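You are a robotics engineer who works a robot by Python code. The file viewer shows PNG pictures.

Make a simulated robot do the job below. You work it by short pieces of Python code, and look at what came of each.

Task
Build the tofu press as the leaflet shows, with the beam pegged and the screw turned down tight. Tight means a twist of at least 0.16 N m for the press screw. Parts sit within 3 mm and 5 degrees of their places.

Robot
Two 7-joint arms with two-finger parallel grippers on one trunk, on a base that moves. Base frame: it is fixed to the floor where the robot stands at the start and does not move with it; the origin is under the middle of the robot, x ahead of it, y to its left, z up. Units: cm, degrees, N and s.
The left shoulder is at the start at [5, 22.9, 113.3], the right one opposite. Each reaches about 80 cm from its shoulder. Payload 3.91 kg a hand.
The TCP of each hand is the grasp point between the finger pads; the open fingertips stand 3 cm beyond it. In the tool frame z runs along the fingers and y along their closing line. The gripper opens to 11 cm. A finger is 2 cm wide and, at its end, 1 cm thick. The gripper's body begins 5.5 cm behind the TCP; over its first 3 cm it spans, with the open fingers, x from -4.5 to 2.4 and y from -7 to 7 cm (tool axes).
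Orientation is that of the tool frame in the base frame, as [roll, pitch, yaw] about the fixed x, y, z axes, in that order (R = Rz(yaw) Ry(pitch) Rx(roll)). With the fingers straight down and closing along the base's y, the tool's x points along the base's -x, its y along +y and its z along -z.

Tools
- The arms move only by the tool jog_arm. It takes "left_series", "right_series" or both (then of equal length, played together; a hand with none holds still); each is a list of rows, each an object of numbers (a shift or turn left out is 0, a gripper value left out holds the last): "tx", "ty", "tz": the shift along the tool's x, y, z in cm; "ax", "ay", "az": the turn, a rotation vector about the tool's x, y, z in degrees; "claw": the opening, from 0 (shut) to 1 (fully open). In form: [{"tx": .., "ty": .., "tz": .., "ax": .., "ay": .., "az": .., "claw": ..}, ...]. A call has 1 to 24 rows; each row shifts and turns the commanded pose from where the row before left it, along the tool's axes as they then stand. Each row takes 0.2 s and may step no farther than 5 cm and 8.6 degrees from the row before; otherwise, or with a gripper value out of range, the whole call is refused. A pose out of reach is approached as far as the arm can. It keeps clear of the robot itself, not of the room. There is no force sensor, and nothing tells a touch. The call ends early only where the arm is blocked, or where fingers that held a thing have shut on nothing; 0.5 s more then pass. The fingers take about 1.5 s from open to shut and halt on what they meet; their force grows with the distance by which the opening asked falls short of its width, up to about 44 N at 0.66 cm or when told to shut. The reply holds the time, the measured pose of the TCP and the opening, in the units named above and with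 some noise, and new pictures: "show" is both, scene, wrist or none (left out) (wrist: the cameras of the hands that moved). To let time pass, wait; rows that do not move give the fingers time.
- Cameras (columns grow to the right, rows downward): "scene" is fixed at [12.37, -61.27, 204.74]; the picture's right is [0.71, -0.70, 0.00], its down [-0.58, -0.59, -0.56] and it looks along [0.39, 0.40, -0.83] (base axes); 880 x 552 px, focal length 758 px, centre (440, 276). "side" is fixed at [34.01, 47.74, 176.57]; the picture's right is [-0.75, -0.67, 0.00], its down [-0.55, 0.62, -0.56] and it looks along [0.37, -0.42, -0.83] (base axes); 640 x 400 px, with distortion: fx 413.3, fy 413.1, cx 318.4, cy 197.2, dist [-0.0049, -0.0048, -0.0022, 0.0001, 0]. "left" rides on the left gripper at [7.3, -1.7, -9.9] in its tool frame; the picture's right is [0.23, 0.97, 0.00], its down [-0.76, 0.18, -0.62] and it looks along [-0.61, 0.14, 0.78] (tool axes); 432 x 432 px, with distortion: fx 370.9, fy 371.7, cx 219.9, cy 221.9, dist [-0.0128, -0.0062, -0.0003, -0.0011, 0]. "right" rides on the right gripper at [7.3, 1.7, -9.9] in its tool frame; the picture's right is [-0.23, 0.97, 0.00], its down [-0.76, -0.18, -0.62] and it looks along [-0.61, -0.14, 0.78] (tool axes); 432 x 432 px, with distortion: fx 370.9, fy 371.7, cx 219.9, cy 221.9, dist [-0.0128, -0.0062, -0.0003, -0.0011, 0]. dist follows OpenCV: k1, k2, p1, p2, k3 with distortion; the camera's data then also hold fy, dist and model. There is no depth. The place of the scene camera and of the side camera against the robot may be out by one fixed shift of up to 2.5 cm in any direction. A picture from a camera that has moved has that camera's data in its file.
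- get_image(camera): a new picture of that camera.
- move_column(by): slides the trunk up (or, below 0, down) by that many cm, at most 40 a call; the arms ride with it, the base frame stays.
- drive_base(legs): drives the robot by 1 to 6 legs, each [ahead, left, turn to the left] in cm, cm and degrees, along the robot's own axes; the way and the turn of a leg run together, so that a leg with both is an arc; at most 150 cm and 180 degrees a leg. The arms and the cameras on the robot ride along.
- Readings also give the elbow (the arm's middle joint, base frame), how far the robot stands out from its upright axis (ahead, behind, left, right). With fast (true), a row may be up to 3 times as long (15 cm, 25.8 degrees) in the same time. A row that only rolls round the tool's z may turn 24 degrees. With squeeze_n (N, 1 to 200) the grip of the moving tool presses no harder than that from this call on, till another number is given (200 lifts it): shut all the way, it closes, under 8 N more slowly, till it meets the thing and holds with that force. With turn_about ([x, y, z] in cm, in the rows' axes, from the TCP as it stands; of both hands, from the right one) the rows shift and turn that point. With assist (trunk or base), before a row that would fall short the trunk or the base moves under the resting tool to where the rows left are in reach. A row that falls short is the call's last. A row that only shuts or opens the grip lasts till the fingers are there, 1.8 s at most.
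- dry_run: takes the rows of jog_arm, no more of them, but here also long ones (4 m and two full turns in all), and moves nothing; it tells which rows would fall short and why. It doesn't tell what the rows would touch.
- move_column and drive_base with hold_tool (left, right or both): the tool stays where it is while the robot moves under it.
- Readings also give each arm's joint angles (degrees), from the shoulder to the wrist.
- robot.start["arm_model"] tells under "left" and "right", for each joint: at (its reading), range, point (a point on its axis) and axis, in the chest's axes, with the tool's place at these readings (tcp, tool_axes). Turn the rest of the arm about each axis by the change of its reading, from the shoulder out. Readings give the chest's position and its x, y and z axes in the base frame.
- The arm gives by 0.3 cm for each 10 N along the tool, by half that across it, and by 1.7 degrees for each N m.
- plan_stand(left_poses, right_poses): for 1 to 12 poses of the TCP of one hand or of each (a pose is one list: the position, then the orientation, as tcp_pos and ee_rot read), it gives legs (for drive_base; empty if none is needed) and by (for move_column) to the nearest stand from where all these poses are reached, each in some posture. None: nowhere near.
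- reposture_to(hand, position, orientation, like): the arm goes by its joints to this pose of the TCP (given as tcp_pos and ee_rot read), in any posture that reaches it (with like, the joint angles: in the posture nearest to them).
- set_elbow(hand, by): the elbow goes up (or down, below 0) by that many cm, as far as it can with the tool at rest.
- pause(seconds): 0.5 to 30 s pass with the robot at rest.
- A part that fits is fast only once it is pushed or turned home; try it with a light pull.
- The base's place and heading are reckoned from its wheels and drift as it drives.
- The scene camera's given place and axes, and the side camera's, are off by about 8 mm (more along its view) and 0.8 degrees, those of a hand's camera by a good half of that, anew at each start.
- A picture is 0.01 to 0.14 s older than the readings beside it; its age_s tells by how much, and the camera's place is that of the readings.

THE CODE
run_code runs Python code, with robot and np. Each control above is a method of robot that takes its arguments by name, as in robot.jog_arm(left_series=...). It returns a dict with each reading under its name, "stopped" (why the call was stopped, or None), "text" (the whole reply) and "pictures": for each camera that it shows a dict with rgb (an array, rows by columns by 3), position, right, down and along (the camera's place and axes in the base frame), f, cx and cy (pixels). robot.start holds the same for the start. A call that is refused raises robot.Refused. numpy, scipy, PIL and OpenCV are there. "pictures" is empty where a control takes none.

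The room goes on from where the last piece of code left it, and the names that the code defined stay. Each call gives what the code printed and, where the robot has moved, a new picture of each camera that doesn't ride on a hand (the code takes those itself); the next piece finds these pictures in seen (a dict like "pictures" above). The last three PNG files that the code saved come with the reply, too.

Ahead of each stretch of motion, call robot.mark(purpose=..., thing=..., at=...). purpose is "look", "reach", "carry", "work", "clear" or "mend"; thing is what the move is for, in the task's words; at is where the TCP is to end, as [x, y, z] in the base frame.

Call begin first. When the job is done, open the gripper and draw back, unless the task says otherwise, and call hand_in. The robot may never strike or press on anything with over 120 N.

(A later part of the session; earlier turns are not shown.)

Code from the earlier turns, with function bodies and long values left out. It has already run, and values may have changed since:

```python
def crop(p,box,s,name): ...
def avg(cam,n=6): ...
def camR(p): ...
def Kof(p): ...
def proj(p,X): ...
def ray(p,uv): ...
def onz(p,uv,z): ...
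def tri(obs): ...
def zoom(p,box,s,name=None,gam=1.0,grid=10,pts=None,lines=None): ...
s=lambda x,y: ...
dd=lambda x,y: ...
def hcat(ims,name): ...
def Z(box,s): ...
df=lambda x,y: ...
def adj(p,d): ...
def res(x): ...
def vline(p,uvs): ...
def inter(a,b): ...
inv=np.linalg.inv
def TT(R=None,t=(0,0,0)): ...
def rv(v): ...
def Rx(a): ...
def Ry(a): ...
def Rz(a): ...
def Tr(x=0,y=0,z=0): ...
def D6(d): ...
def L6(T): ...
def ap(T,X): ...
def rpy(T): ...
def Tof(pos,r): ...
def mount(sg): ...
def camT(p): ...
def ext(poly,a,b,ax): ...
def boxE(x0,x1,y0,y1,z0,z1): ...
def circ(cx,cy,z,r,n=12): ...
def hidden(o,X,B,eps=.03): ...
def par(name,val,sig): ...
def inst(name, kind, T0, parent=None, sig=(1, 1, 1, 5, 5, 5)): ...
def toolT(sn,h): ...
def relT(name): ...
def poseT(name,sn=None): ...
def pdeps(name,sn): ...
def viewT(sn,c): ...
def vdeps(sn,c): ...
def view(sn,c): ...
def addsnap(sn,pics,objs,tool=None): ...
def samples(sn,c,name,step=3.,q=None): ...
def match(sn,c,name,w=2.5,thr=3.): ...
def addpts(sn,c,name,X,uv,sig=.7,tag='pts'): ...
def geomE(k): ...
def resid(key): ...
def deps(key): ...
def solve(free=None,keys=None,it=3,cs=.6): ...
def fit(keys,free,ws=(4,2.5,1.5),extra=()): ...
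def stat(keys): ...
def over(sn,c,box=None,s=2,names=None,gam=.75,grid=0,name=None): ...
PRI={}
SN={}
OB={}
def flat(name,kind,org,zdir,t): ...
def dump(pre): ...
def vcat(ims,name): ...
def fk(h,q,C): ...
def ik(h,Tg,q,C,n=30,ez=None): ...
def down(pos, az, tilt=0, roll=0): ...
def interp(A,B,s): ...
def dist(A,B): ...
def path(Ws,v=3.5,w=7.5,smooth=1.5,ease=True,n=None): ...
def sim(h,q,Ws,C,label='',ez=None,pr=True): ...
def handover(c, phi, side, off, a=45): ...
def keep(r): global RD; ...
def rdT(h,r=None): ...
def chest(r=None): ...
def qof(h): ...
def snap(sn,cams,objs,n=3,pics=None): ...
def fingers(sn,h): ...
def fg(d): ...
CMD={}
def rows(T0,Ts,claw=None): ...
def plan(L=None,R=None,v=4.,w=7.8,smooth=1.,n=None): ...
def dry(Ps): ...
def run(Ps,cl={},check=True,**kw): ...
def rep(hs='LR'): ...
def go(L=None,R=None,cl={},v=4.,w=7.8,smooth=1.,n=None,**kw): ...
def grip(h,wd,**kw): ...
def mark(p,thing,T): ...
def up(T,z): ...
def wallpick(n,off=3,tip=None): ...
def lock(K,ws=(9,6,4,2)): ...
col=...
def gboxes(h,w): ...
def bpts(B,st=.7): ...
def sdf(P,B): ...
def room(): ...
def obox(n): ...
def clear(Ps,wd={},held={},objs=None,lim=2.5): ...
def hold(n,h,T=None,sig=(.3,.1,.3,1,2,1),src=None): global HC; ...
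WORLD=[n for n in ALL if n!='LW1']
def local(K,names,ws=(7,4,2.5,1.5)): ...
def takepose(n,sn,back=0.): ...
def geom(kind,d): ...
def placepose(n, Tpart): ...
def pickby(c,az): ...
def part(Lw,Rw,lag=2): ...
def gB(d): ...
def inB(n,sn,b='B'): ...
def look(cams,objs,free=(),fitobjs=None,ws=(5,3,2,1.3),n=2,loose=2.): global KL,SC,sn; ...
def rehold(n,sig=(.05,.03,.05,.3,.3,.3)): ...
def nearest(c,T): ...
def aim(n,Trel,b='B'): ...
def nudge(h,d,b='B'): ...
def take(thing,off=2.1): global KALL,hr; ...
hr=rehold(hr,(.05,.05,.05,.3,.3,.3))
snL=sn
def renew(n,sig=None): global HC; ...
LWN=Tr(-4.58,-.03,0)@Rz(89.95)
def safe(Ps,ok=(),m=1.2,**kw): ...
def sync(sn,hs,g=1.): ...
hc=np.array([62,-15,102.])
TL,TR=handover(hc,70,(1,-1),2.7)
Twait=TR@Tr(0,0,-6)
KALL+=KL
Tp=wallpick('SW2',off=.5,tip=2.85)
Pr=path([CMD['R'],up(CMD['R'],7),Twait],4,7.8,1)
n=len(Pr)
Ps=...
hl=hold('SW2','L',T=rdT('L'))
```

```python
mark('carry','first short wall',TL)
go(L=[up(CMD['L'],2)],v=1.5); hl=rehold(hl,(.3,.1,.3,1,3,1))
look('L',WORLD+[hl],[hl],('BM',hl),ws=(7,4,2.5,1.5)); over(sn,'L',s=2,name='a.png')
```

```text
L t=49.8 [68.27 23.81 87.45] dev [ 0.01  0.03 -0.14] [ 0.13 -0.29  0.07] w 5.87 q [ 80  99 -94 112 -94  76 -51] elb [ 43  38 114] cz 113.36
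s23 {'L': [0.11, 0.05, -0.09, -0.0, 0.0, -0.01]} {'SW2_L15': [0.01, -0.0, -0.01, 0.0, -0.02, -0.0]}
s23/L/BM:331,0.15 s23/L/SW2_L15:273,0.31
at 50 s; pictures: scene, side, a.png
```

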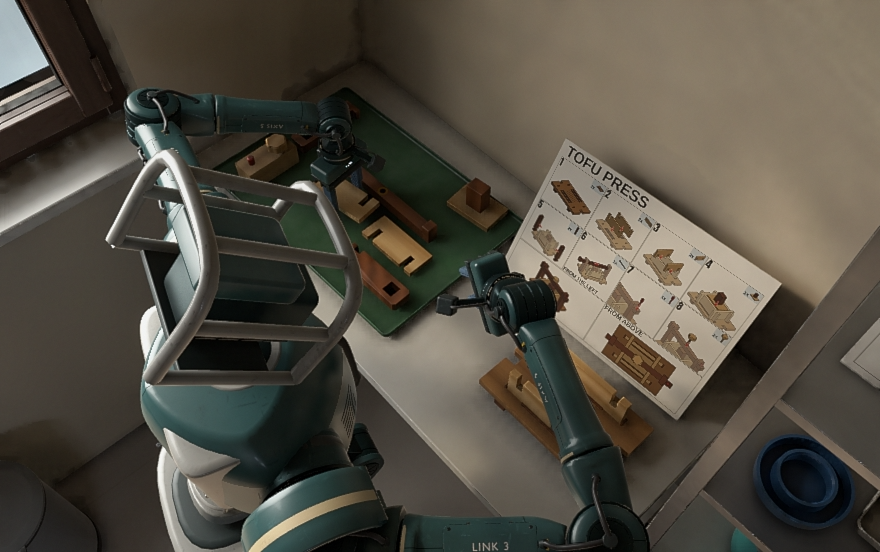

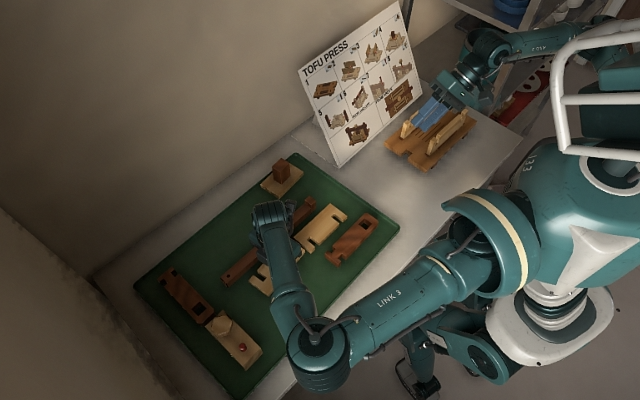

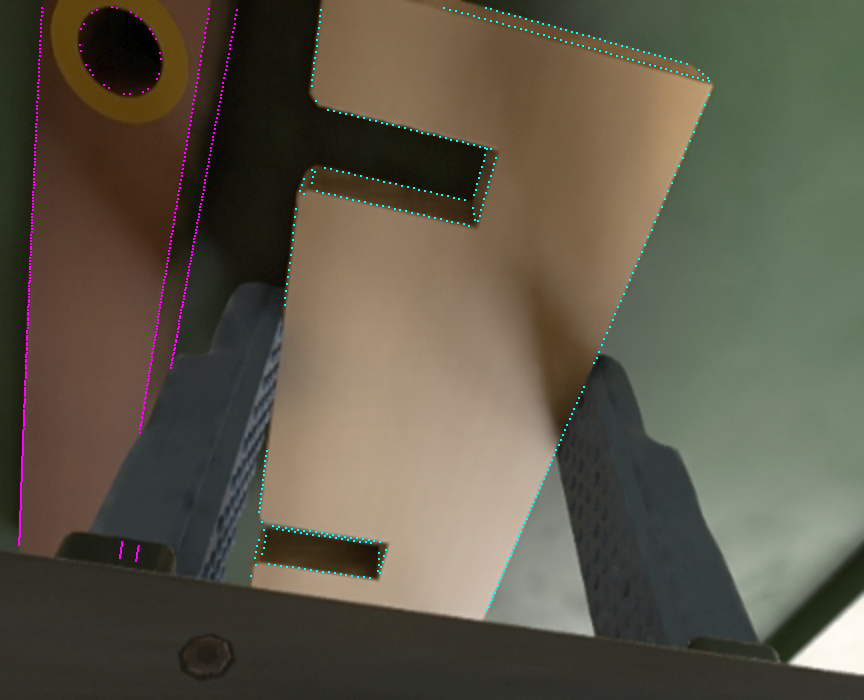

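```python
KALL+=KL
Ps=safe(plan(L=[up(CMD['L'],5),TL],v=3.3,w=6.5,smooth=1.3),held={'L':hl}); run(Ps); hl=rehold(hl,(.3,.1,.3,1,3,1))
look('LR',WORLD+[hl],[hl],('B','W1','W2','SW1','BM',hl),ws=(7,4,2.5,1.5))
hcat([over(sn,h) for h in 'LR'],'a.png')
```

```text
rows 17 close: {'Lfing-BM': (1.44, 0), 'Lheld-SW1': (1.98, 0), 'Lheld-BM': (1.66, 0), 'Lfing-Rfing': (2.23, 16)}
L t=53.7 [ 65.68 -12.2  101.51] dev [-0.2   0.04 -0.17] [ 0.12 -0.26 -0.2 ] w 5.87 q [ 87  64 -84 115 -59  60  43] elb [ 59  28 113] cz 113.56
s24 {'L': [0.14, 0.05, -0.0, -0.02, -0.01, -0.01], 'R': [-0.03, 0.06, -0.07, -0.01, -0.04, -0.01]} {'SW2_L16': [0.01, -0.01, -0.04, -0.72, -0.07, -0.06]}
s24/L/B:46,0.20 s24/L/W2:41,0.17 s24/L/SW2_L16:291,0.18 s24/R/SW1:47,0.10 s24/R/BM:64,0.15 s24/R/B:46,0.31 s24/R/W1:44,0.39 s24/R/SW2_L16:176,0.12
at 54 s; pictures: scene, side, a.png
```

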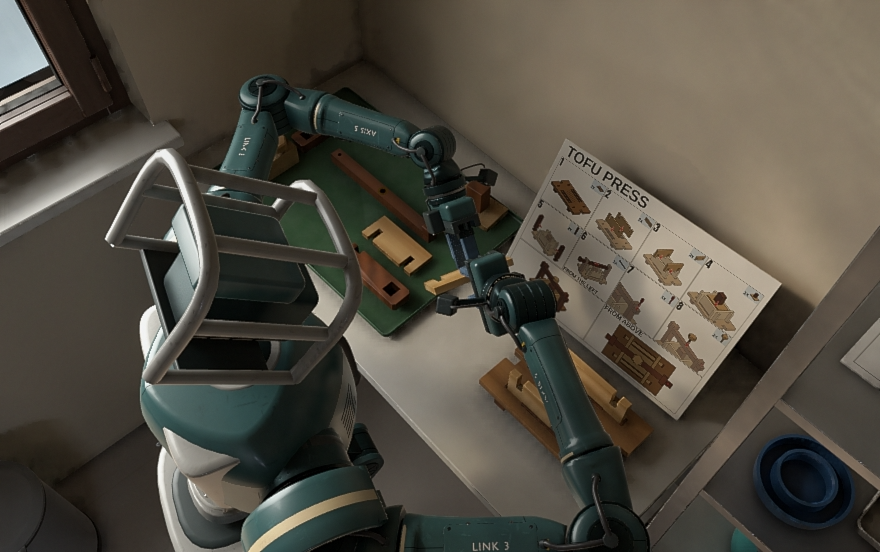

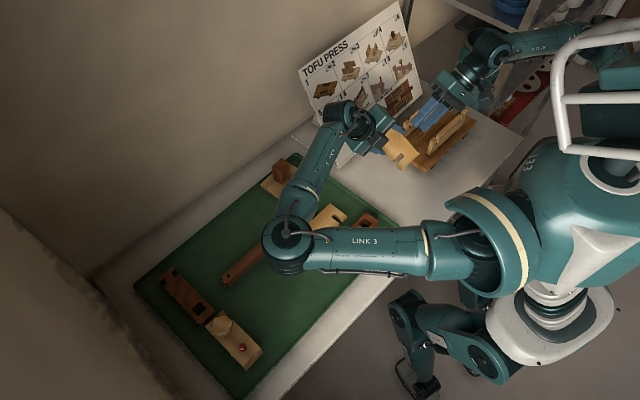

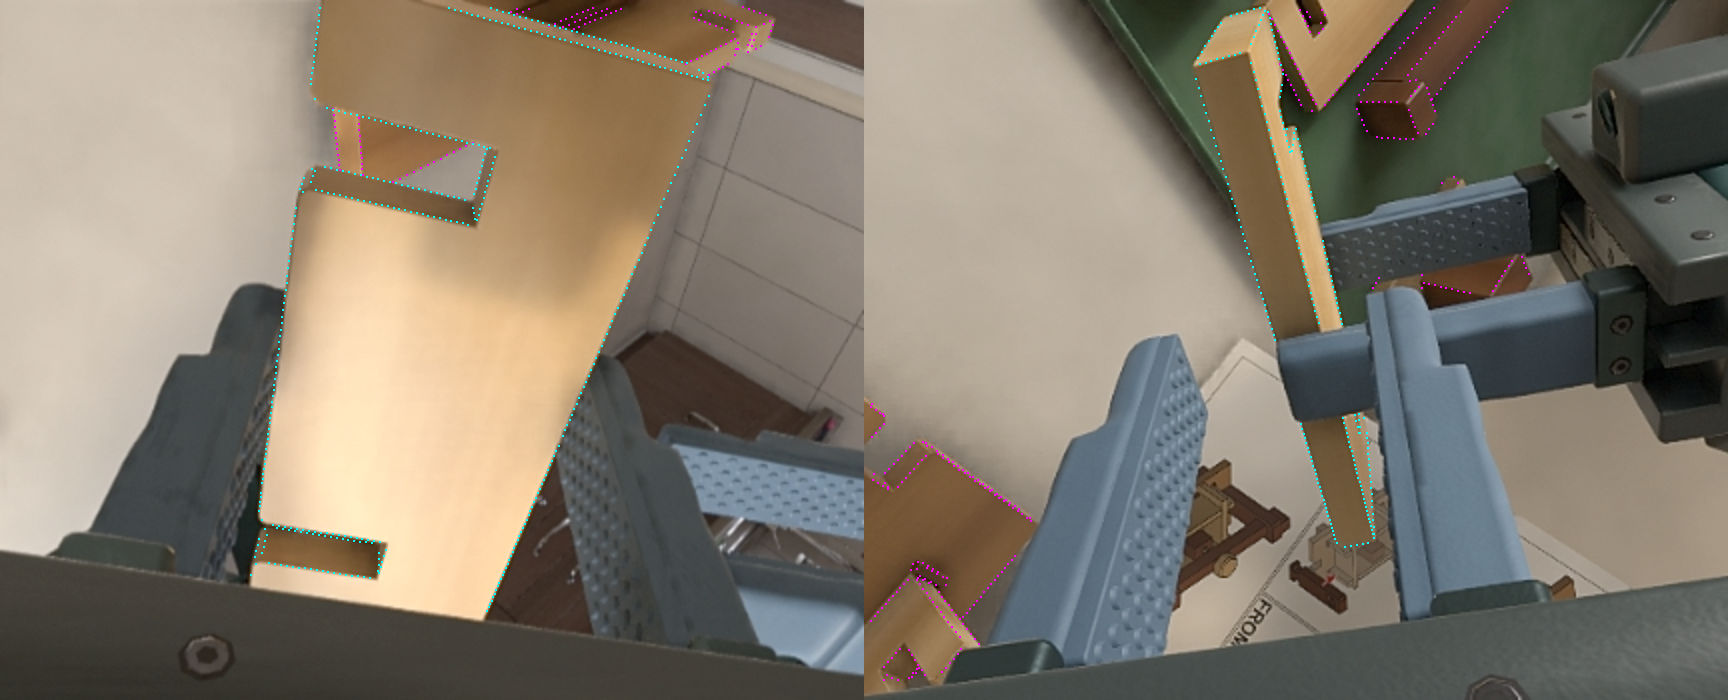

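```python
def take(thing,off=2.1):
    global hr,KALL
    KALL+=KL; sync(sn,'LR',.6); Tw=poseT(hl,sn); Tg=takepose(hl,sn)@Tr(off,0,0)
    Ps=safe(plan(R=[Tg@Tr(0,0,-3.5),Tg],v=2.2),('Rfing-L',),held={'L':hl})
    mark('reach',thing,Tg); run(Ps); grip('R',0)
    hr=hold(hl,'R',T=rdT('R'),src=Tw,sig=(.2,.1,.2,1,.5,1))
    grip('L',7.0)
    look('LR',WORLD+[hr],[hr],('B','W1','W2','W3','BM',hr)); KALL+=KL
    hcat([over(sn,h) for h in 'LR'],'a.png'); print(relT(hr)[:3,3],rpy(relT(hr)))
take('first short wall')
solve(it=2); dump(('d:LW','d:SW','d:B','c:L','c:R','p:tray','p:B')); inB('W1',sn); inB('W2',sn); print(relT(hr)[:3,3],rpy(relT(hr)))
sync(sn,'LR',.6); SWR=Tr(0,-6.12,6)@Rx(180)
Tpl=pickby(placepose(hr,poseT('B')@SWR),178); Lh=up(wallpick('SW1',off=-.5,tip=2.85),5)
Ps=safe(part([CMD['L']@Tr(0,0,-4),Lh],[up(Tpl,10),up(Tpl,6.6)]),('Lfing-R','-Lfing','Rheld-W'),held={'R':hr}); print(dry(Ps))
sim('R',qof('R'),[Tpl],chest(),'place')
```

```text
rows 5 close: {'Rfing-Lfing': (0.58, 2), 'Rfing-Lheld': (1.11, 2), 'Rbody-Lbody': (1.73, 4)}
R t=54.9 [ 62.23 -15.07 101.84] dev [ 0.08 -0.13 -0.14] [ 0.05 -0.07 -0.03] w 3.51 q [ 92  22 -89 108 -84  46 -95] elb [ 43 -54 115] cz 113.56
R t=55.7 [ 61.99 -14.99 101.89] dev [-0.16 -0.05 -0.09] [ 0.05 -0.07 -0.03] w 1.11 q [ 92  22 -89 108 -85  46 -95] elb [ 43 -54 115] cz 113.56
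L t=56.3 [ 65.7  -12.18 101.51] dev [-0.17  0.09 -0.1 ] [ 0.13 -0.08 -0.12] w 6.97 q [ 87  64 -84 115 -59  60  43] elb [ 59  28 113] cz 113.56
s25 {'L': [0.04, 0.06, 0.11, -0.06, 0.13, -0.08], 'R': [-0.11, 0.05, -0.02, -0.02, 0.01, 0.05]} {'SW2_R17': [0.15, -0.16, -0.03, -0.14, -0.02, 0.42]}
s25/L/B:39,0.16 s25/L/W2:37,0.15 s25/L/SW2_R17:214,0.30 s25/R/BM:78,0.24 s25/R/B:36,0.16 s25/R/SW2_R17:121,0.29
[-2.09 -0.02 -0.02] [-0.06  0.03  0.44]
c:L [ 0.01 -0.28 -0.95  0.31  0.85  0.11] +- [0.02 0.02 0.03 0.04 0.04 0.04]
c:R [ 0.55 -0.32  0.06  0.27 -0.29 -0.36] +- [0.02 0.02 0.02 0.03 0.03 0.03]
d:LW [17.    5.97  1.17  6.1   1.32  3.01  0.15] +- [0.02 0.01 0.   0.01 0.   0.01 0.  ]
d:SW [14.    5.97  1.17  4.61  1.33  3.03  0.14] +- [0.02 0.01 0.01 0.01 0.   0.01 0.01]
d:BM [ 2.42  2.4  15.37 13.08 14.9   3.93 13.85  0.3   0.64] +- [0.01 0.01 0.1  0.02 0.02 0.02 0.3  0.3  0.  ]
d:B [14.95 25.94  1.61  2.11  2.19  4.59  1.38  0.32  0.51  9.92  8.82  1.55  0.4   1.2   0.2   9.62] +- [0.02 0.03 0.02 0.01 0.01 0.01 0.   0.   0.   0.02 0.01 0.03 0.02 0.   0.   0.02]
p:tray [ 0.    0.   -0.48  0.    0.    0.  ] +- [0.   0.   0.03 0.   0.   0.  ]
p:BM [-0.59  0.54  0.    0.    0.   -0.17] +- [0.02 0.03 0.   0.   0.   0.05]
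p:B [ 0.01  0.01 -0.    0.    0.   -0.02] +- [0.01 0.02 0.   0.   0.   0.03]
p:B~12 [-0.65  0.46 -0.1   0.    0.    0.07] +- [0.02 0.02 0.02 0.   0.   0.04]
W1 in board frame [ 4.66 -0.07  0.05] [  0.2   -0.08 -90.24]
W2 in board frame [-4.63  0.01 -0.02] [  0.21  -0.04 -90.22]
[-2.09 -0.02  0.02] [-0.06  0.04  0.28]
rows 14 close: {'Lfing-Rfing': (0.3, 1), 'Lfing-Rheld': (0.45, 0), 'Lbody-Rbody': (2.28, 0), 'Rfing-Lfing': (0.31, 1), 'Rbody-Lbody': (2.28, 0), 'Rheld-Lfing': (0.45, 0), 'Lfing-BM': (1.93, 12), 'Rheld-W1': (0.67, 13), 'Rheld-W2': (0.73, 13)}
every row is in reach
R place     err 0.0 marg  32 minj6  47 [  96   35 -104   95  -86   79 -140] elb [ 38 -60 116] wr [ 63 -43 110]
at 56 s; pictures: scene, side, a.png
```

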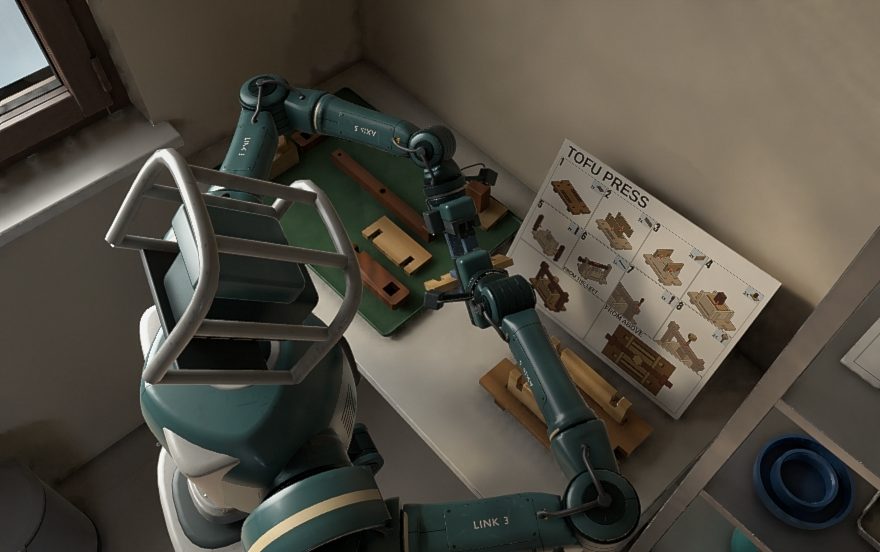

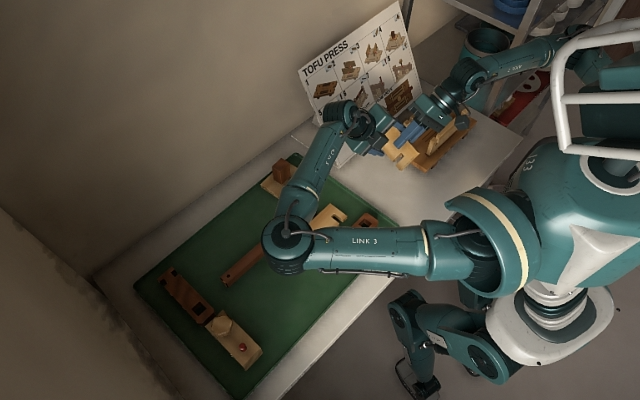

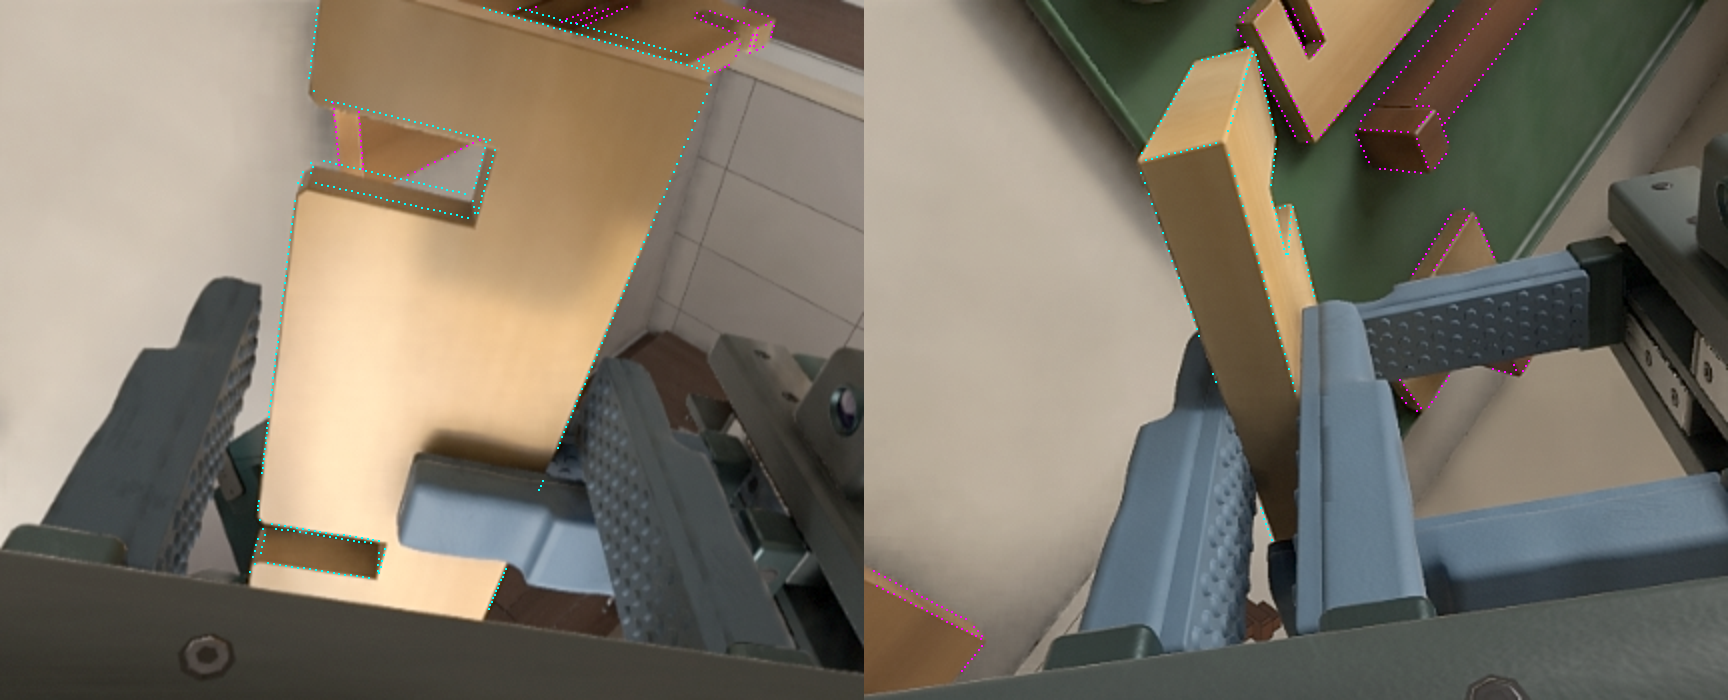

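```python
def refit_take():
    SN[sn]['objs'].remove(hr); match(sn,'L',hl,w=4); SN[sn]['objs'].append(hr); OB[(sn,'L',hr)]=OB.pop((sn,'L',hl))
    fr=['p:'+hr,'v:%s:L'%sn,'v:%s:R'%sn]; solve(fr,KL,it=4,cs=4); fit(KL,fr,(3,2,1.3)); print(stat(KL),relT(hr)[:3,3],rpy(relT(hr)))
refit_take(); solve(it=3); fit(KL,['p:'+hr,'v:%s:L'%sn,'v:%s:R'%sn],(1.5,)); print(relT(hr)[:3,3],rpy(relT(hr))); dump(('v:'+sn,'c:L','c:R'))
hcat([over(sn,h) for h in 'LR'],'a.png')
```

```text
s25/L/B:48,0.13 s25/L/W2:41,0.10 s25/L/SW2_R17:298,0.19 s25/R/BM:78,0.19 s25/R/B:36,0.17 s25/R/SW2_R17:125,0.17 [-2.09  0.01  0.02] [-0.01  0.08 -0.08]
[-2.09  0.01  0.02] [-0.02  0.06 -0.07]
c:L [ 0.01 -0.28 -0.96  0.3   0.84  0.11] +- [0.02 0.02 0.03 0.04 0.04 0.04]
c:R [ 0.54 -0.33  0.05  0.27 -0.29 -0.36] +- [0.02 0.02 0.02 0.03 0.03 0.03]
v:s25:L [ 0.08  0.04  0.02 -0.04  0.03 -0.04] +- [0.02 0.03 0.03 0.06 0.05 0.05]
v:s25:R [-0.03  0.05 -0.04 -0.03 -0.03 -0.  ] +- [0.02 0.03 0.02 0.05 0.05 0.06]
at 56 s; pictures: a.png
```

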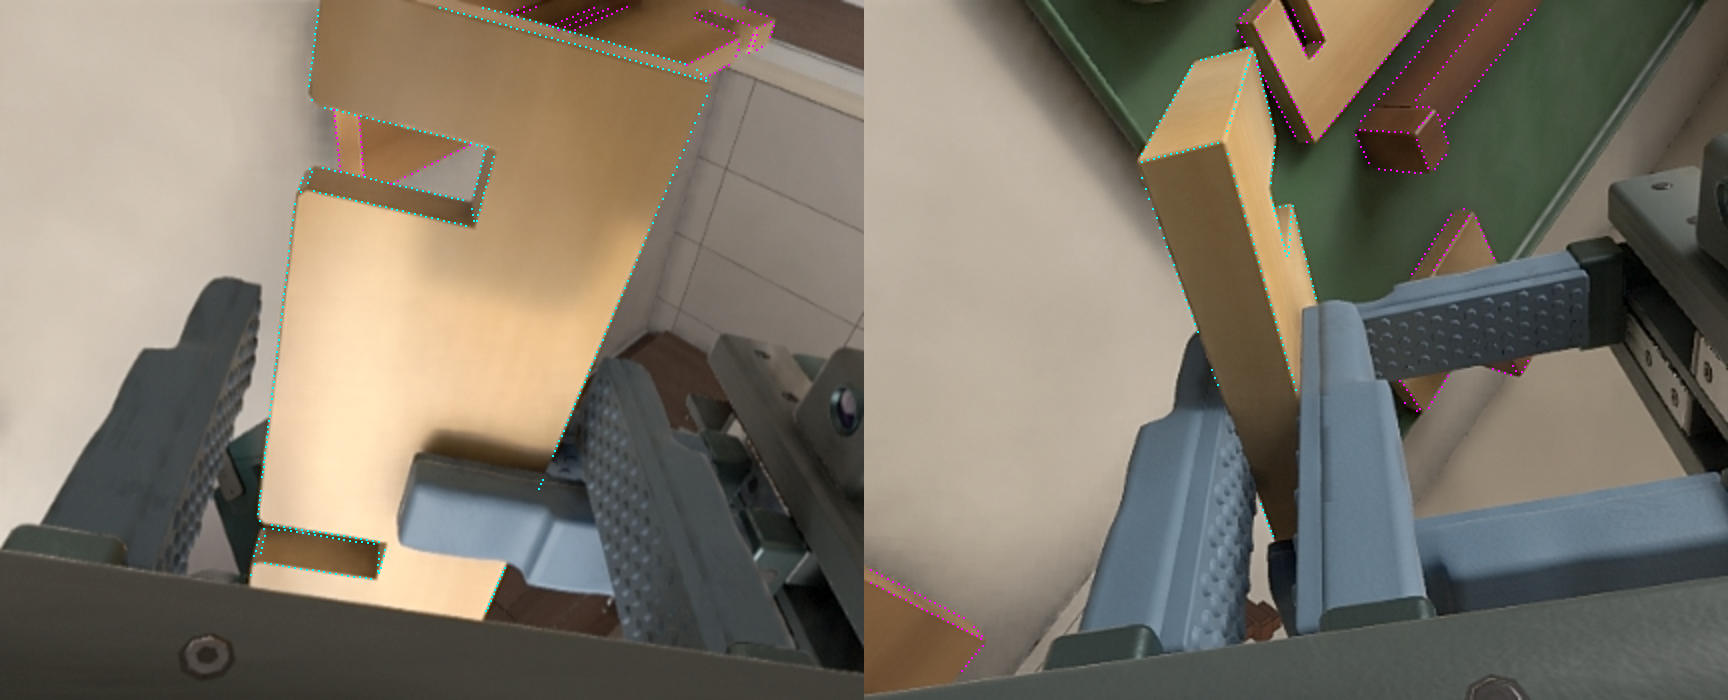

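```python
def settle(Ps,tail):
    # append a slow last stretch (hand -> list of poses); the other hand holds
    n=max(len(t) for t in tail.values()); return {h:Ts+tail.get(h,[Ts[-1]]*n) for h,Ts in Ps.items()}
Tpl=pickby(placepose(hr,poseT('B')@SWR),178)
Ps=part([CMD['L']@Tr(0,0,-5),up(Lh,2),Lh],[up(Tpl,10),up(Tpl,7.1)]); Ps=settle(Ps,{'R':[up(Tpl,6.8),up(Tpl,6.6)]})
safe(Ps,('Lfing-R','-Lfing','Rheld-W'),held={'R':hr})
mark('carry','first short wall',Tpl); run(Ps)
hr=rehold(hr,(.03,.02,.03,.1,.15,.1)); look('LR',WORLD+[hr],[hr]); snL=sn; KALL+=KL; solve(it=2); fit(KL,[],(1.3,)); solve(it=2)
for n in (hr,'W1','W2'): inB(n,sn)
print(stat(KL)); hcat([over(sn,h) for h in 'LR'],'a.png')
```

```text
rows 17 close: {'Lfing-Rfing': (0.49, 0), 'Lfing-Rheld': (0.45, 0), 'Lbody-Rbody': (2.29, 0), 'Rfing-Lfing': (0.49, 0), 'Rbody-Lbody': (2.29, 0), 'Rheld-Lfing': (0.45, 0), 'Lfing-BM': (1.93, 14), 'Rheld-W1': (0.67, 16), 'Rheld-W2': (0.72, 16)}
L t=60.0 [68.24  9.19 90.48] dev [-0.08  0.02 -0.09] [-0.4   0.3   0.24] w 6.97 q [ 83  81 -90 121 -94  84 -31] elb [ 52  34 112] cz 113.44
R t=60.0 [ 62.68 -43.04  97.98] dev [ 0.09 -0.19  0.08] [ 0.   -0.34 -0.19] w 1.1 q [ 102   36 -100   95  -81   86 -140] elb [ 38 -60 118] cz 113.44
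s26 {'L': [-0.04, -0.04, 0.01, 0.03, -0.07, -0.03], 'R': [0.09, -0.05, 0.06, 0.03, -0.01, 0.0]} {'SW2_R18': [-0.02, -0.01, -0.01, -0.1, 0.15, -0.04]}
s26/L/SW1:222,0.21 s26/L/P1:166,0.29 s26/L/BM:121,0.34 s26/R/B:600,0.17 s26/R/W1:84,0.41 s26/R/W2:138,0.24 s26/R/SW2_R18:127,0.22
SW2_R18 in board frame [ 0.04 -6.3  12.65] [179.91   0.15 179.82]
W1 in board frame [ 4.66 -0.07  0.04] [  0.28  -0.08 -90.24]
W2 in board frame [-4.62 -0.   -0.02] [  0.18  -0.08 -90.21]
s26/L/SW1:222,0.14 s26/L/P1:167,0.20 s26/L/BM:123,0.33 s26/R/B:601,0.16 s26/R/W1:84,0.45 s26/R/W2:138,0.21 s26/R/SW2_R18:127,0.20
at 60 s; pictures: scene, side, a.png
```

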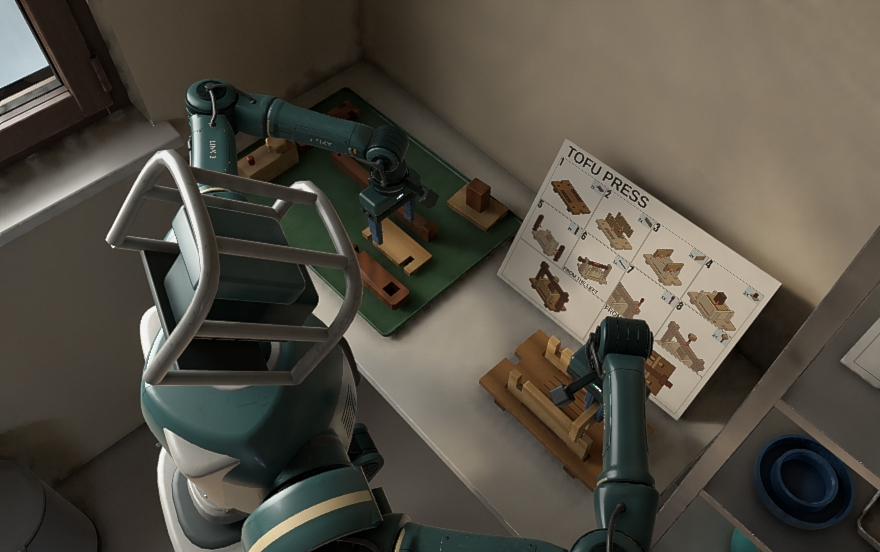

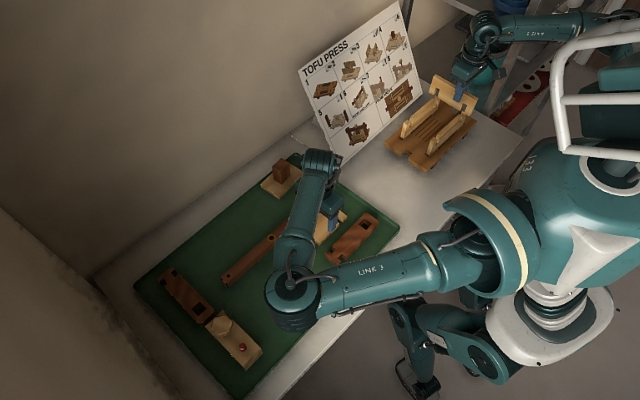

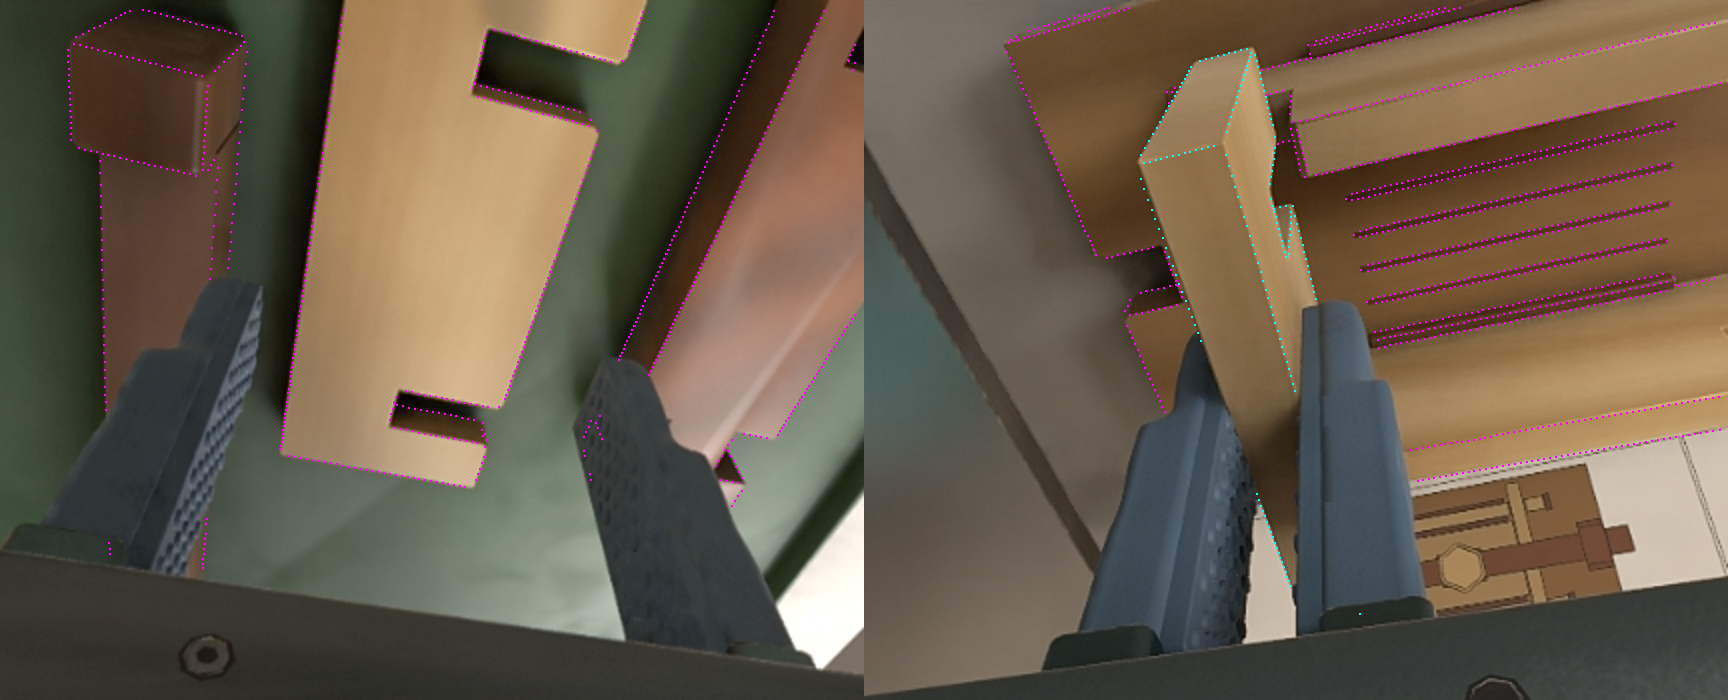

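```python
def crossing(n,sg):
    Ti=inv(poseT('B'))@poseT(n,sn); o=[]
    for w in ('W1','W2'):
        T=relT(w); c=min([ap(T,[s*6.1,0,4.5]) for s in(-1,1)],key=lambda p:-sg*p[1]); s_=min([ap(Ti,[s*4.6,0,4.5]) for s in(-1,1)],key=lambda p:abs(p[0]-c[0])); o.append(s_-c+[0,0,3])
    print('slot offsets far/near',np.array(o).round(2).tolist()); return np.mean(o,0)
e=crossing(hr,-1)
run({'R':[nudge('R',[-e[0]*.9,-e[1]*.9,-.2]),nudge('R',[-e[0]*.9,-e[1]*.9,-.5])]})
look('R',WORLD+[hr],[],('B','W1','W2',hr)); inB(hr,sn); e=crossing(hr,-1)
```

```text
slot offsets far/near [[0.04, -0.14, 6.62], [0.11, -0.19, 6.65]]
R t=60.8 [ 62.51 -42.69  97.53] dev [-0.02  0.01  0.13] [-0.   -0.44 -0.19] w 1.1 q [ 101   36 -100   96  -82   86 -139] elb [ 37 -60 118] cz 113.44
s27 {'R': [0.03, -0.15, -0.01, -0.0, 0.05, 0.0]} {}
s27/R/B:623,0.17 s27/R/W1:87,0.66 s27/R/W2:133,0.18 s27/R/SW2_R18:126,0.18
SW2_R18 in board frame [-0.01 -6.11 12.21] [179.88   0.18 179.82]
slot offsets far/near [[-0.01, 0.06, 6.18], [0.06, 0.01, 6.2]]
at 61 s; pictures: scene, side
```

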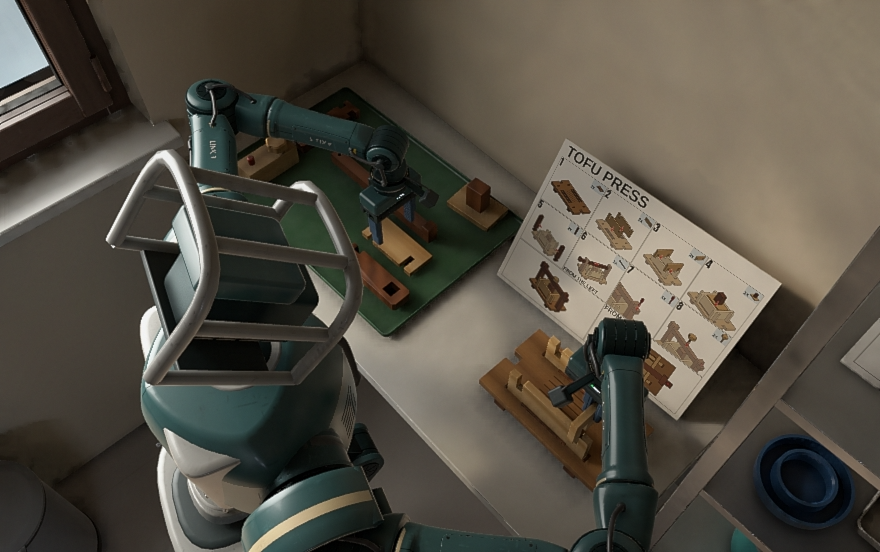

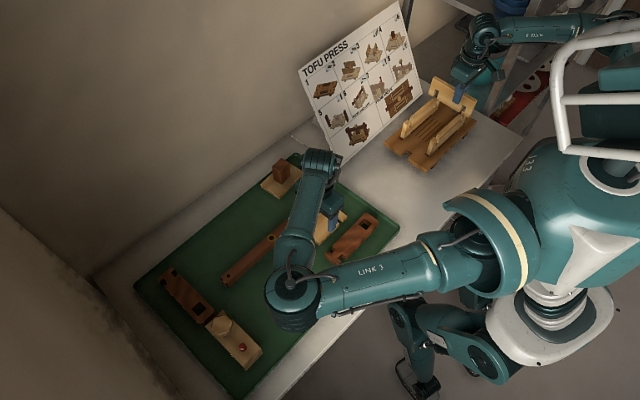

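```python
KALL+=KL
def slide(h,d,step=.5,first=None):
    d=np.array(d,float); n=max(1,int(np.ceil(np.linalg.norm(d)/step))); f=np.zeros(3) if first is None else np.array(first,float)
    return run({h:[nudge(h,f+d*(i+1)/n) for i in range(n)]})
slide('R',[0,0,-2.9],.6,[-.02,-.03,0])
look('R',WORLD+[hr],[],('B','W1','W2',hr)); inB(hr,sn); e=crossing(hr,-1); over(sn,'R',name='a.png')
```

```text
R t=62.2 [ 62.49 -42.82  94.59] dev [-0.02 -0.09  0.09] [ 0.   -0.34 -0.19] w 1.1 q [  98   36 -101   96  -84   83 -139] elb [ 38 -60 117] cz 113.44
s28 {'R': [-0.03, -0.04, 0.02, 0.0, 0.0, -0.03]} {}
s28/R/B:742,0.20 s28/R/W1:88,0.70 s28/R/W2:160,0.19 s28/R/SW2_R18:117,0.26
SW2_R18 in board frame [-0.05 -6.13  9.29] [179.86   0.14 179.83]
slot offsets far/near [[-0.05, 0.04, 3.25], [0.02, -0.01, 3.28]]
at 62 s; pictures: scene, side, a.png
```

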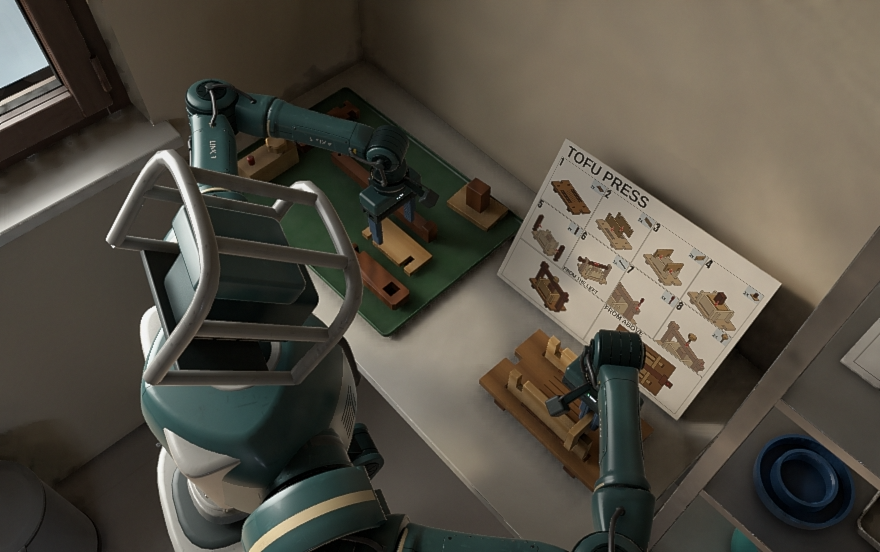

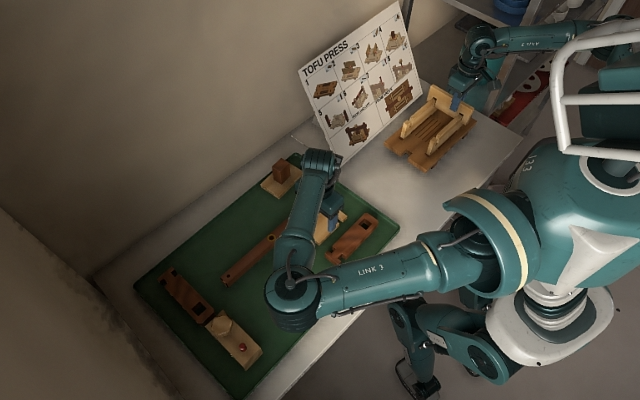

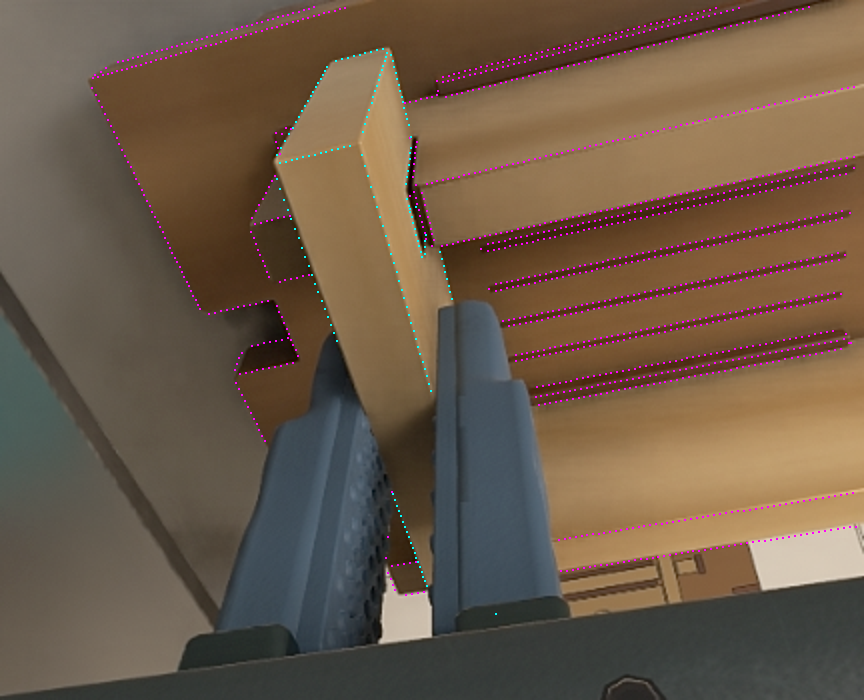

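```python
KALL+=KL
mark('work','first short wall',nudge('R',[0,0,-3.35]))
slide('R',[0,0,-3.35],.45)
hr=rehold(hr,(.1,.02,.1,.1,.5,.1)); look('R',WORLD+[hr],[hr],('B','W1','W2',hr)); inB(hr,sn); e=crossing(hr,-1); over(sn,'R',name='a.png')
```

```text
R t=64.0 [ 62.37 -42.84  91.3 ] dev [-0.14 -0.11  0.15] [ 0.01 -0.24 -0.29] w 1.1 q [  95   36 -102   96  -87   80 -138] elb [ 38 -60 115] cz 113.44
s29 {'R': [-0.07, -0.09, 0.03, 0.05, -0.09, -0.06]} {'SW2_R19': [-0.0, 0.01, 0.04, 0.02, 0.01, 0.06]}
s29/R/B:725,0.25 s29/R/W1:17,0.27 s29/R/W2:196,0.23 s29/R/SW2_R19:99,0.53
SW2_R19 in board frame [-0.05 -6.2   5.92] [179.89   0.08 179.72]
slot offsets far/near [[-0.06, -0.05, -0.12], [0.01, -0.07, -0.08]]
at 64 s; pictures: scene, side, a.png
```

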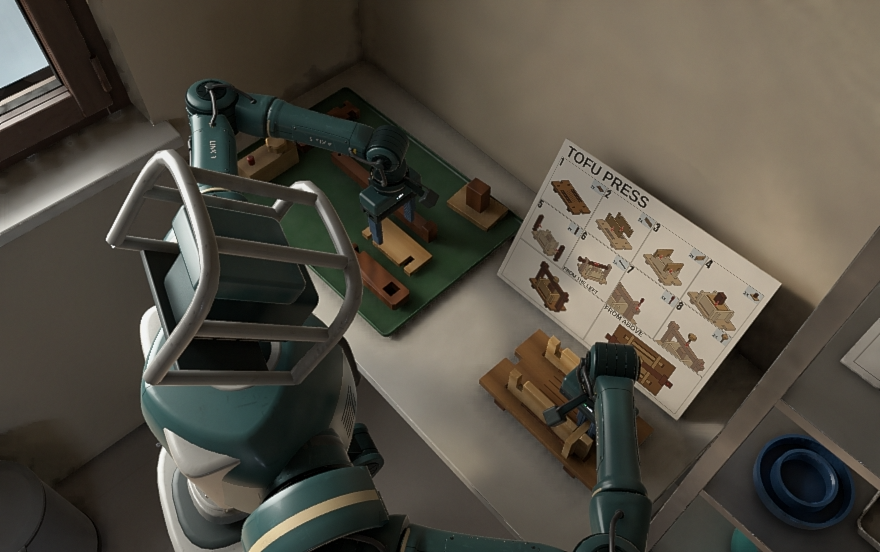

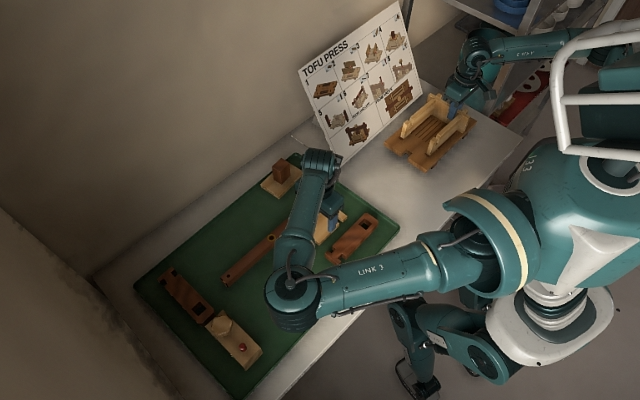

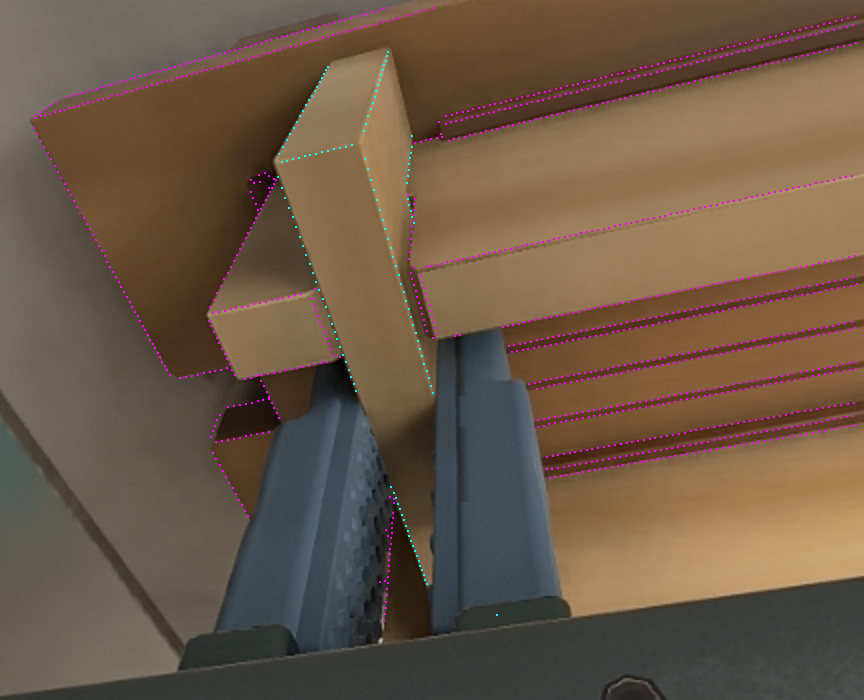

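```python
run({'R':[nudge('R',[0,0,-.25]),nudge('R',[0,0,-.25]),nudge('R',[0,0,0])]})
mark('clear','first short wall',Twait); grip('R',3.0)
inst('W3','SW',Tr(-.04,-6.17,6)@Rz(-.3)@Rx(180),'B',(.08,.08,.04,.3,.2,.4)); WORLD.append('W3')
for w_ in ('W1','W2'): renew(w_,(.05,.05,.03,.1,.3,.3))
look('R',WORLD,['W1','W2','W3'],('B','W1','W2','W3')); KALL+=KL
for w_ in ('W1','W2','W3'): inB(w_,sn)
sync(snL,'L',.6); sync(sn,'R',.6); Tp=wallpick('SW1',off=-.5,tip=2.9)
Pr=path([CMD['R'],up(CMD['R'],8),Twait],4,7.8,1); n=len(Pr)
Ps=safe({'R':Pr,'L':[CMD['L']]*(n-7)+path([CMD['L'],up(Tp,3),Tp],2,7.8,1.5,n=7)},('Lfing-t','Lfing-SW1','Lfing-BM','Rfing-W'))
mark('reach','second short wall',Tp); run(Ps,{'R':3.4}); grip('L',0)
WORLD.remove('SW1'); hl=hold('SW1','L',T=rdT('L'))
look('L',WORLD+[hl],[hl],('BM','P1',hl),ws=(7,4,2.5,1.5)); print(relT(hl)[:3,3],rpy(relT(hl)))
TL2=handover(hc,70,(-1,-1),-2.7)[0]
Ps=plan(L=[up(CMD['L'],8),TL2],v=3,w=6.5,smooth=1.5); clear(Ps,held={'L':hl}); print(dry(Ps)); sim('L',qof('L'),[up(CMD['L'],8),TL2],chest())
```

```text
R t=64.7 [ 62.38 -42.83  91.29] dev [-0.13 -0.1   0.14] [ 0.01 -0.14 -0.29] w 1.1 q [  95   36 -102   96  -87   80 -138] elb [ 38 -60 115] cz 113.43
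R t=65.5 [ 62.37 -42.82  91.28] dev [-0.14 -0.09  0.13] [ 0.01 -0.24 -0.29] w 2.99 q [  95   36 -102   96  -87   80 -138] elb [ 38 -60 115] cz 113.44
s30 {'R': [-0.07, -0.08, 0.02, 0.06, -0.0, -0.07]} {'W1': [0.01, -0.01, -0.0, 0.01, -0.0, 0.04], 'W2': [0.01, -0.0, -0.02, 0.04, 0.09, -0.05], 'W3': [-0.04, -0.01, -0.02, -0.01, -0.07, -0.12]}
s30/R/B:642,0.26 s30/R/W1:21,0.21 s30/R/W2:186,0.26 s30/R/W3:191,0.22
W1 in board frame [ 4.67 -0.09  0.04] [  0.29  -0.07 -90.2 ]
W2 in board frame [-4.61 -0.   -0.03] [  0.09  -0.05 -90.26]
W3 in board frame [-0.08 -6.18  5.98] [179.99  -0.07  -0.42]
rows 11 close: {'Rfing-W2': (0.9, 0), 'Rfing-W3': (0.85, 0), 'Lfing-BM': (0.3, 10), 'Lfing-SW1': (0.48, 8), 'Lfing-P1': (1.18, 10), 'Lfing-table': (0.55, 10), 'Lfing-tray': (0.25, 10)}
Traceback (most recent call last):
  File "code49", line 10, in <module>
    Ps=safe({'R':Pr,'L':[CMD['L']]*(n-7)+path([CMD['L'],up(Tp,3),Tp],2,7.8,1.5,n=7)},('Lfing-t','Lfing-SW1','Lfing-BM','Rfing-W'))
  File "code40", line 5, in safe
    if bad: raise RuntimeError('too close %s'%bad)
            ^^^^^^^^^^^^^^^^^^^^^^^^^^^^^^^^^^^^^^
RuntimeError: too close {'Lfing-P1': (1.18, 10)}
at 66 s; pictures: scene, side
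```

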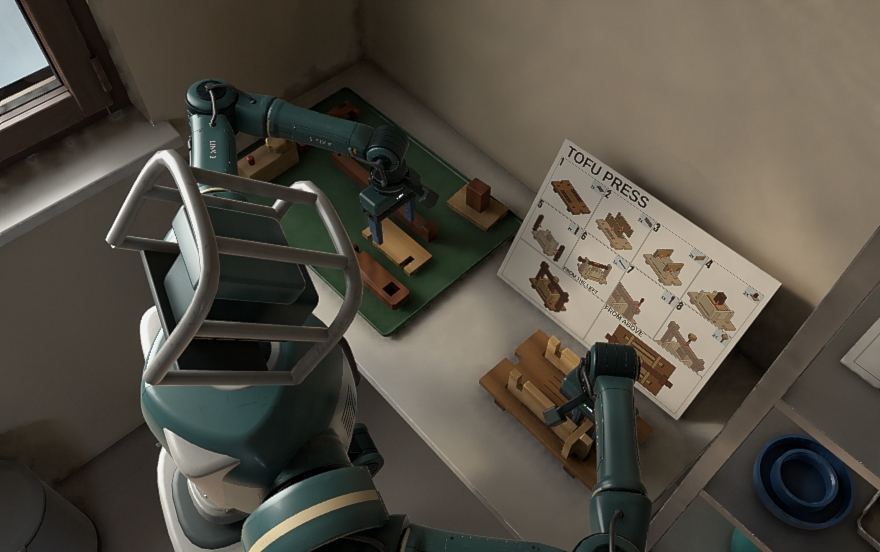

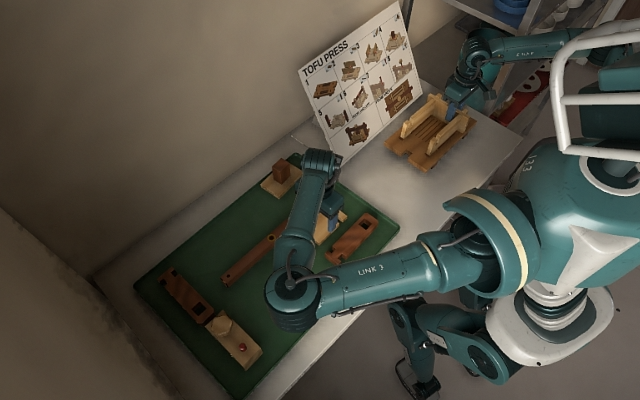

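```python
Tp=Tr(-.08,0,0)@Tp
Ps=safe({'R':Pr,'L':[CMD['L']]*(n-7)+path([CMD['L'],up(Tp,3),Tp],2,7.8,1.5,n=7)},('Lfing-','Rfing-W'))
mark('reach','second short wall',Tp); run(Ps,{'R':3.4}); grip('L',0)
WORLD.remove('SW1'); hl=hold('SW1','L',T=rdT('L'))
look('L',WORLD+[hl],[hl],('BM','P1',hl),ws=(7,4,2.5,1.5)); print(relT(hl)[:3,3],rpy(relT(hl)))
TL2=handover(hc,70,(-1,-1),-2.7)[0]
Ps=plan(L=[up(CMD['L'],8),TL2],v=3,w=6.5,smooth=1.5); clear(Ps,held={'L':hl}); print(dry(Ps)); sim('L',qof('L'),[up(CMD['L'],8),TL2],chest())
```

```text
rows 11 close: {'Rfing-W2': (0.9, 0), 'Rfing-W3': (0.85, 0), 'Lfing-BM': (0.3, 10), 'Lfing-SW1': (0.41, 10), 'Lfing-P1': (1.11, 10), 'Lfing-table': (0.55, 10), 'Lfing-tray': (0.25, 10)}
R t=68.2 [ 60.26 -19.37 106.51] dev [-0.17 -0.05 -0.09] [-0.03 -0.09  0.  ] w 3.41 q [ 98  30 -86 113 -74  50 -99] elb [ 40 -58 117] cz 113.27
L t=68.2 [68.19  9.28 85.43] dev [-0.05  0.12 -0.2 ] [-0.   -0.    0.17] w 6.97 q [  77   80  -94  119 -100   77  -30] elb [ 52  34 112] cz 113.27
L t=69.2 [68.19  9.27 85.44] dev [-0.05  0.11 -0.19] [-0.1  -0.1  -0.43] w 5.89 q [  77   80  -94  119 -100   77  -30] elb [ 52  34 112] cz 113.27
s31 {'L': [-0.1, -0.01, -0.07, 0.02, -0.04, -0.02]} {'SW1_L22': [-0.03, 0.13, 0.11, 0.11, 0.12, 0.19]}
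s31/L/P1:124,0.40 s31/L/BM:96,0.45 s31/L/SW1_L22:261,0.14
[ 0.55 -3.    2.43] [-89.99   0.02  -0.24]
rows 24 close: {'Lfing-table': (1.06, 0), 'Lfing-tray': (0.76, 0), 'Lfing-P1': (1.84, 0), 'Lfing-BM': (1.0, 0), 'Lheld-table': (0.88, 0), 'Lheld-tray': (0.58, 0), 'Lheld-BM': (2.09, 1), 'Lfing-Rfing': (2.22, 23)}
every row is in reach
L           err 0.0 marg  17 minj6  62 [  82   64  -77  114  -60   63 -135] elb [ 59  28 112] wr [ 70   0 115]
at 69 s; pictures: scene, side
```

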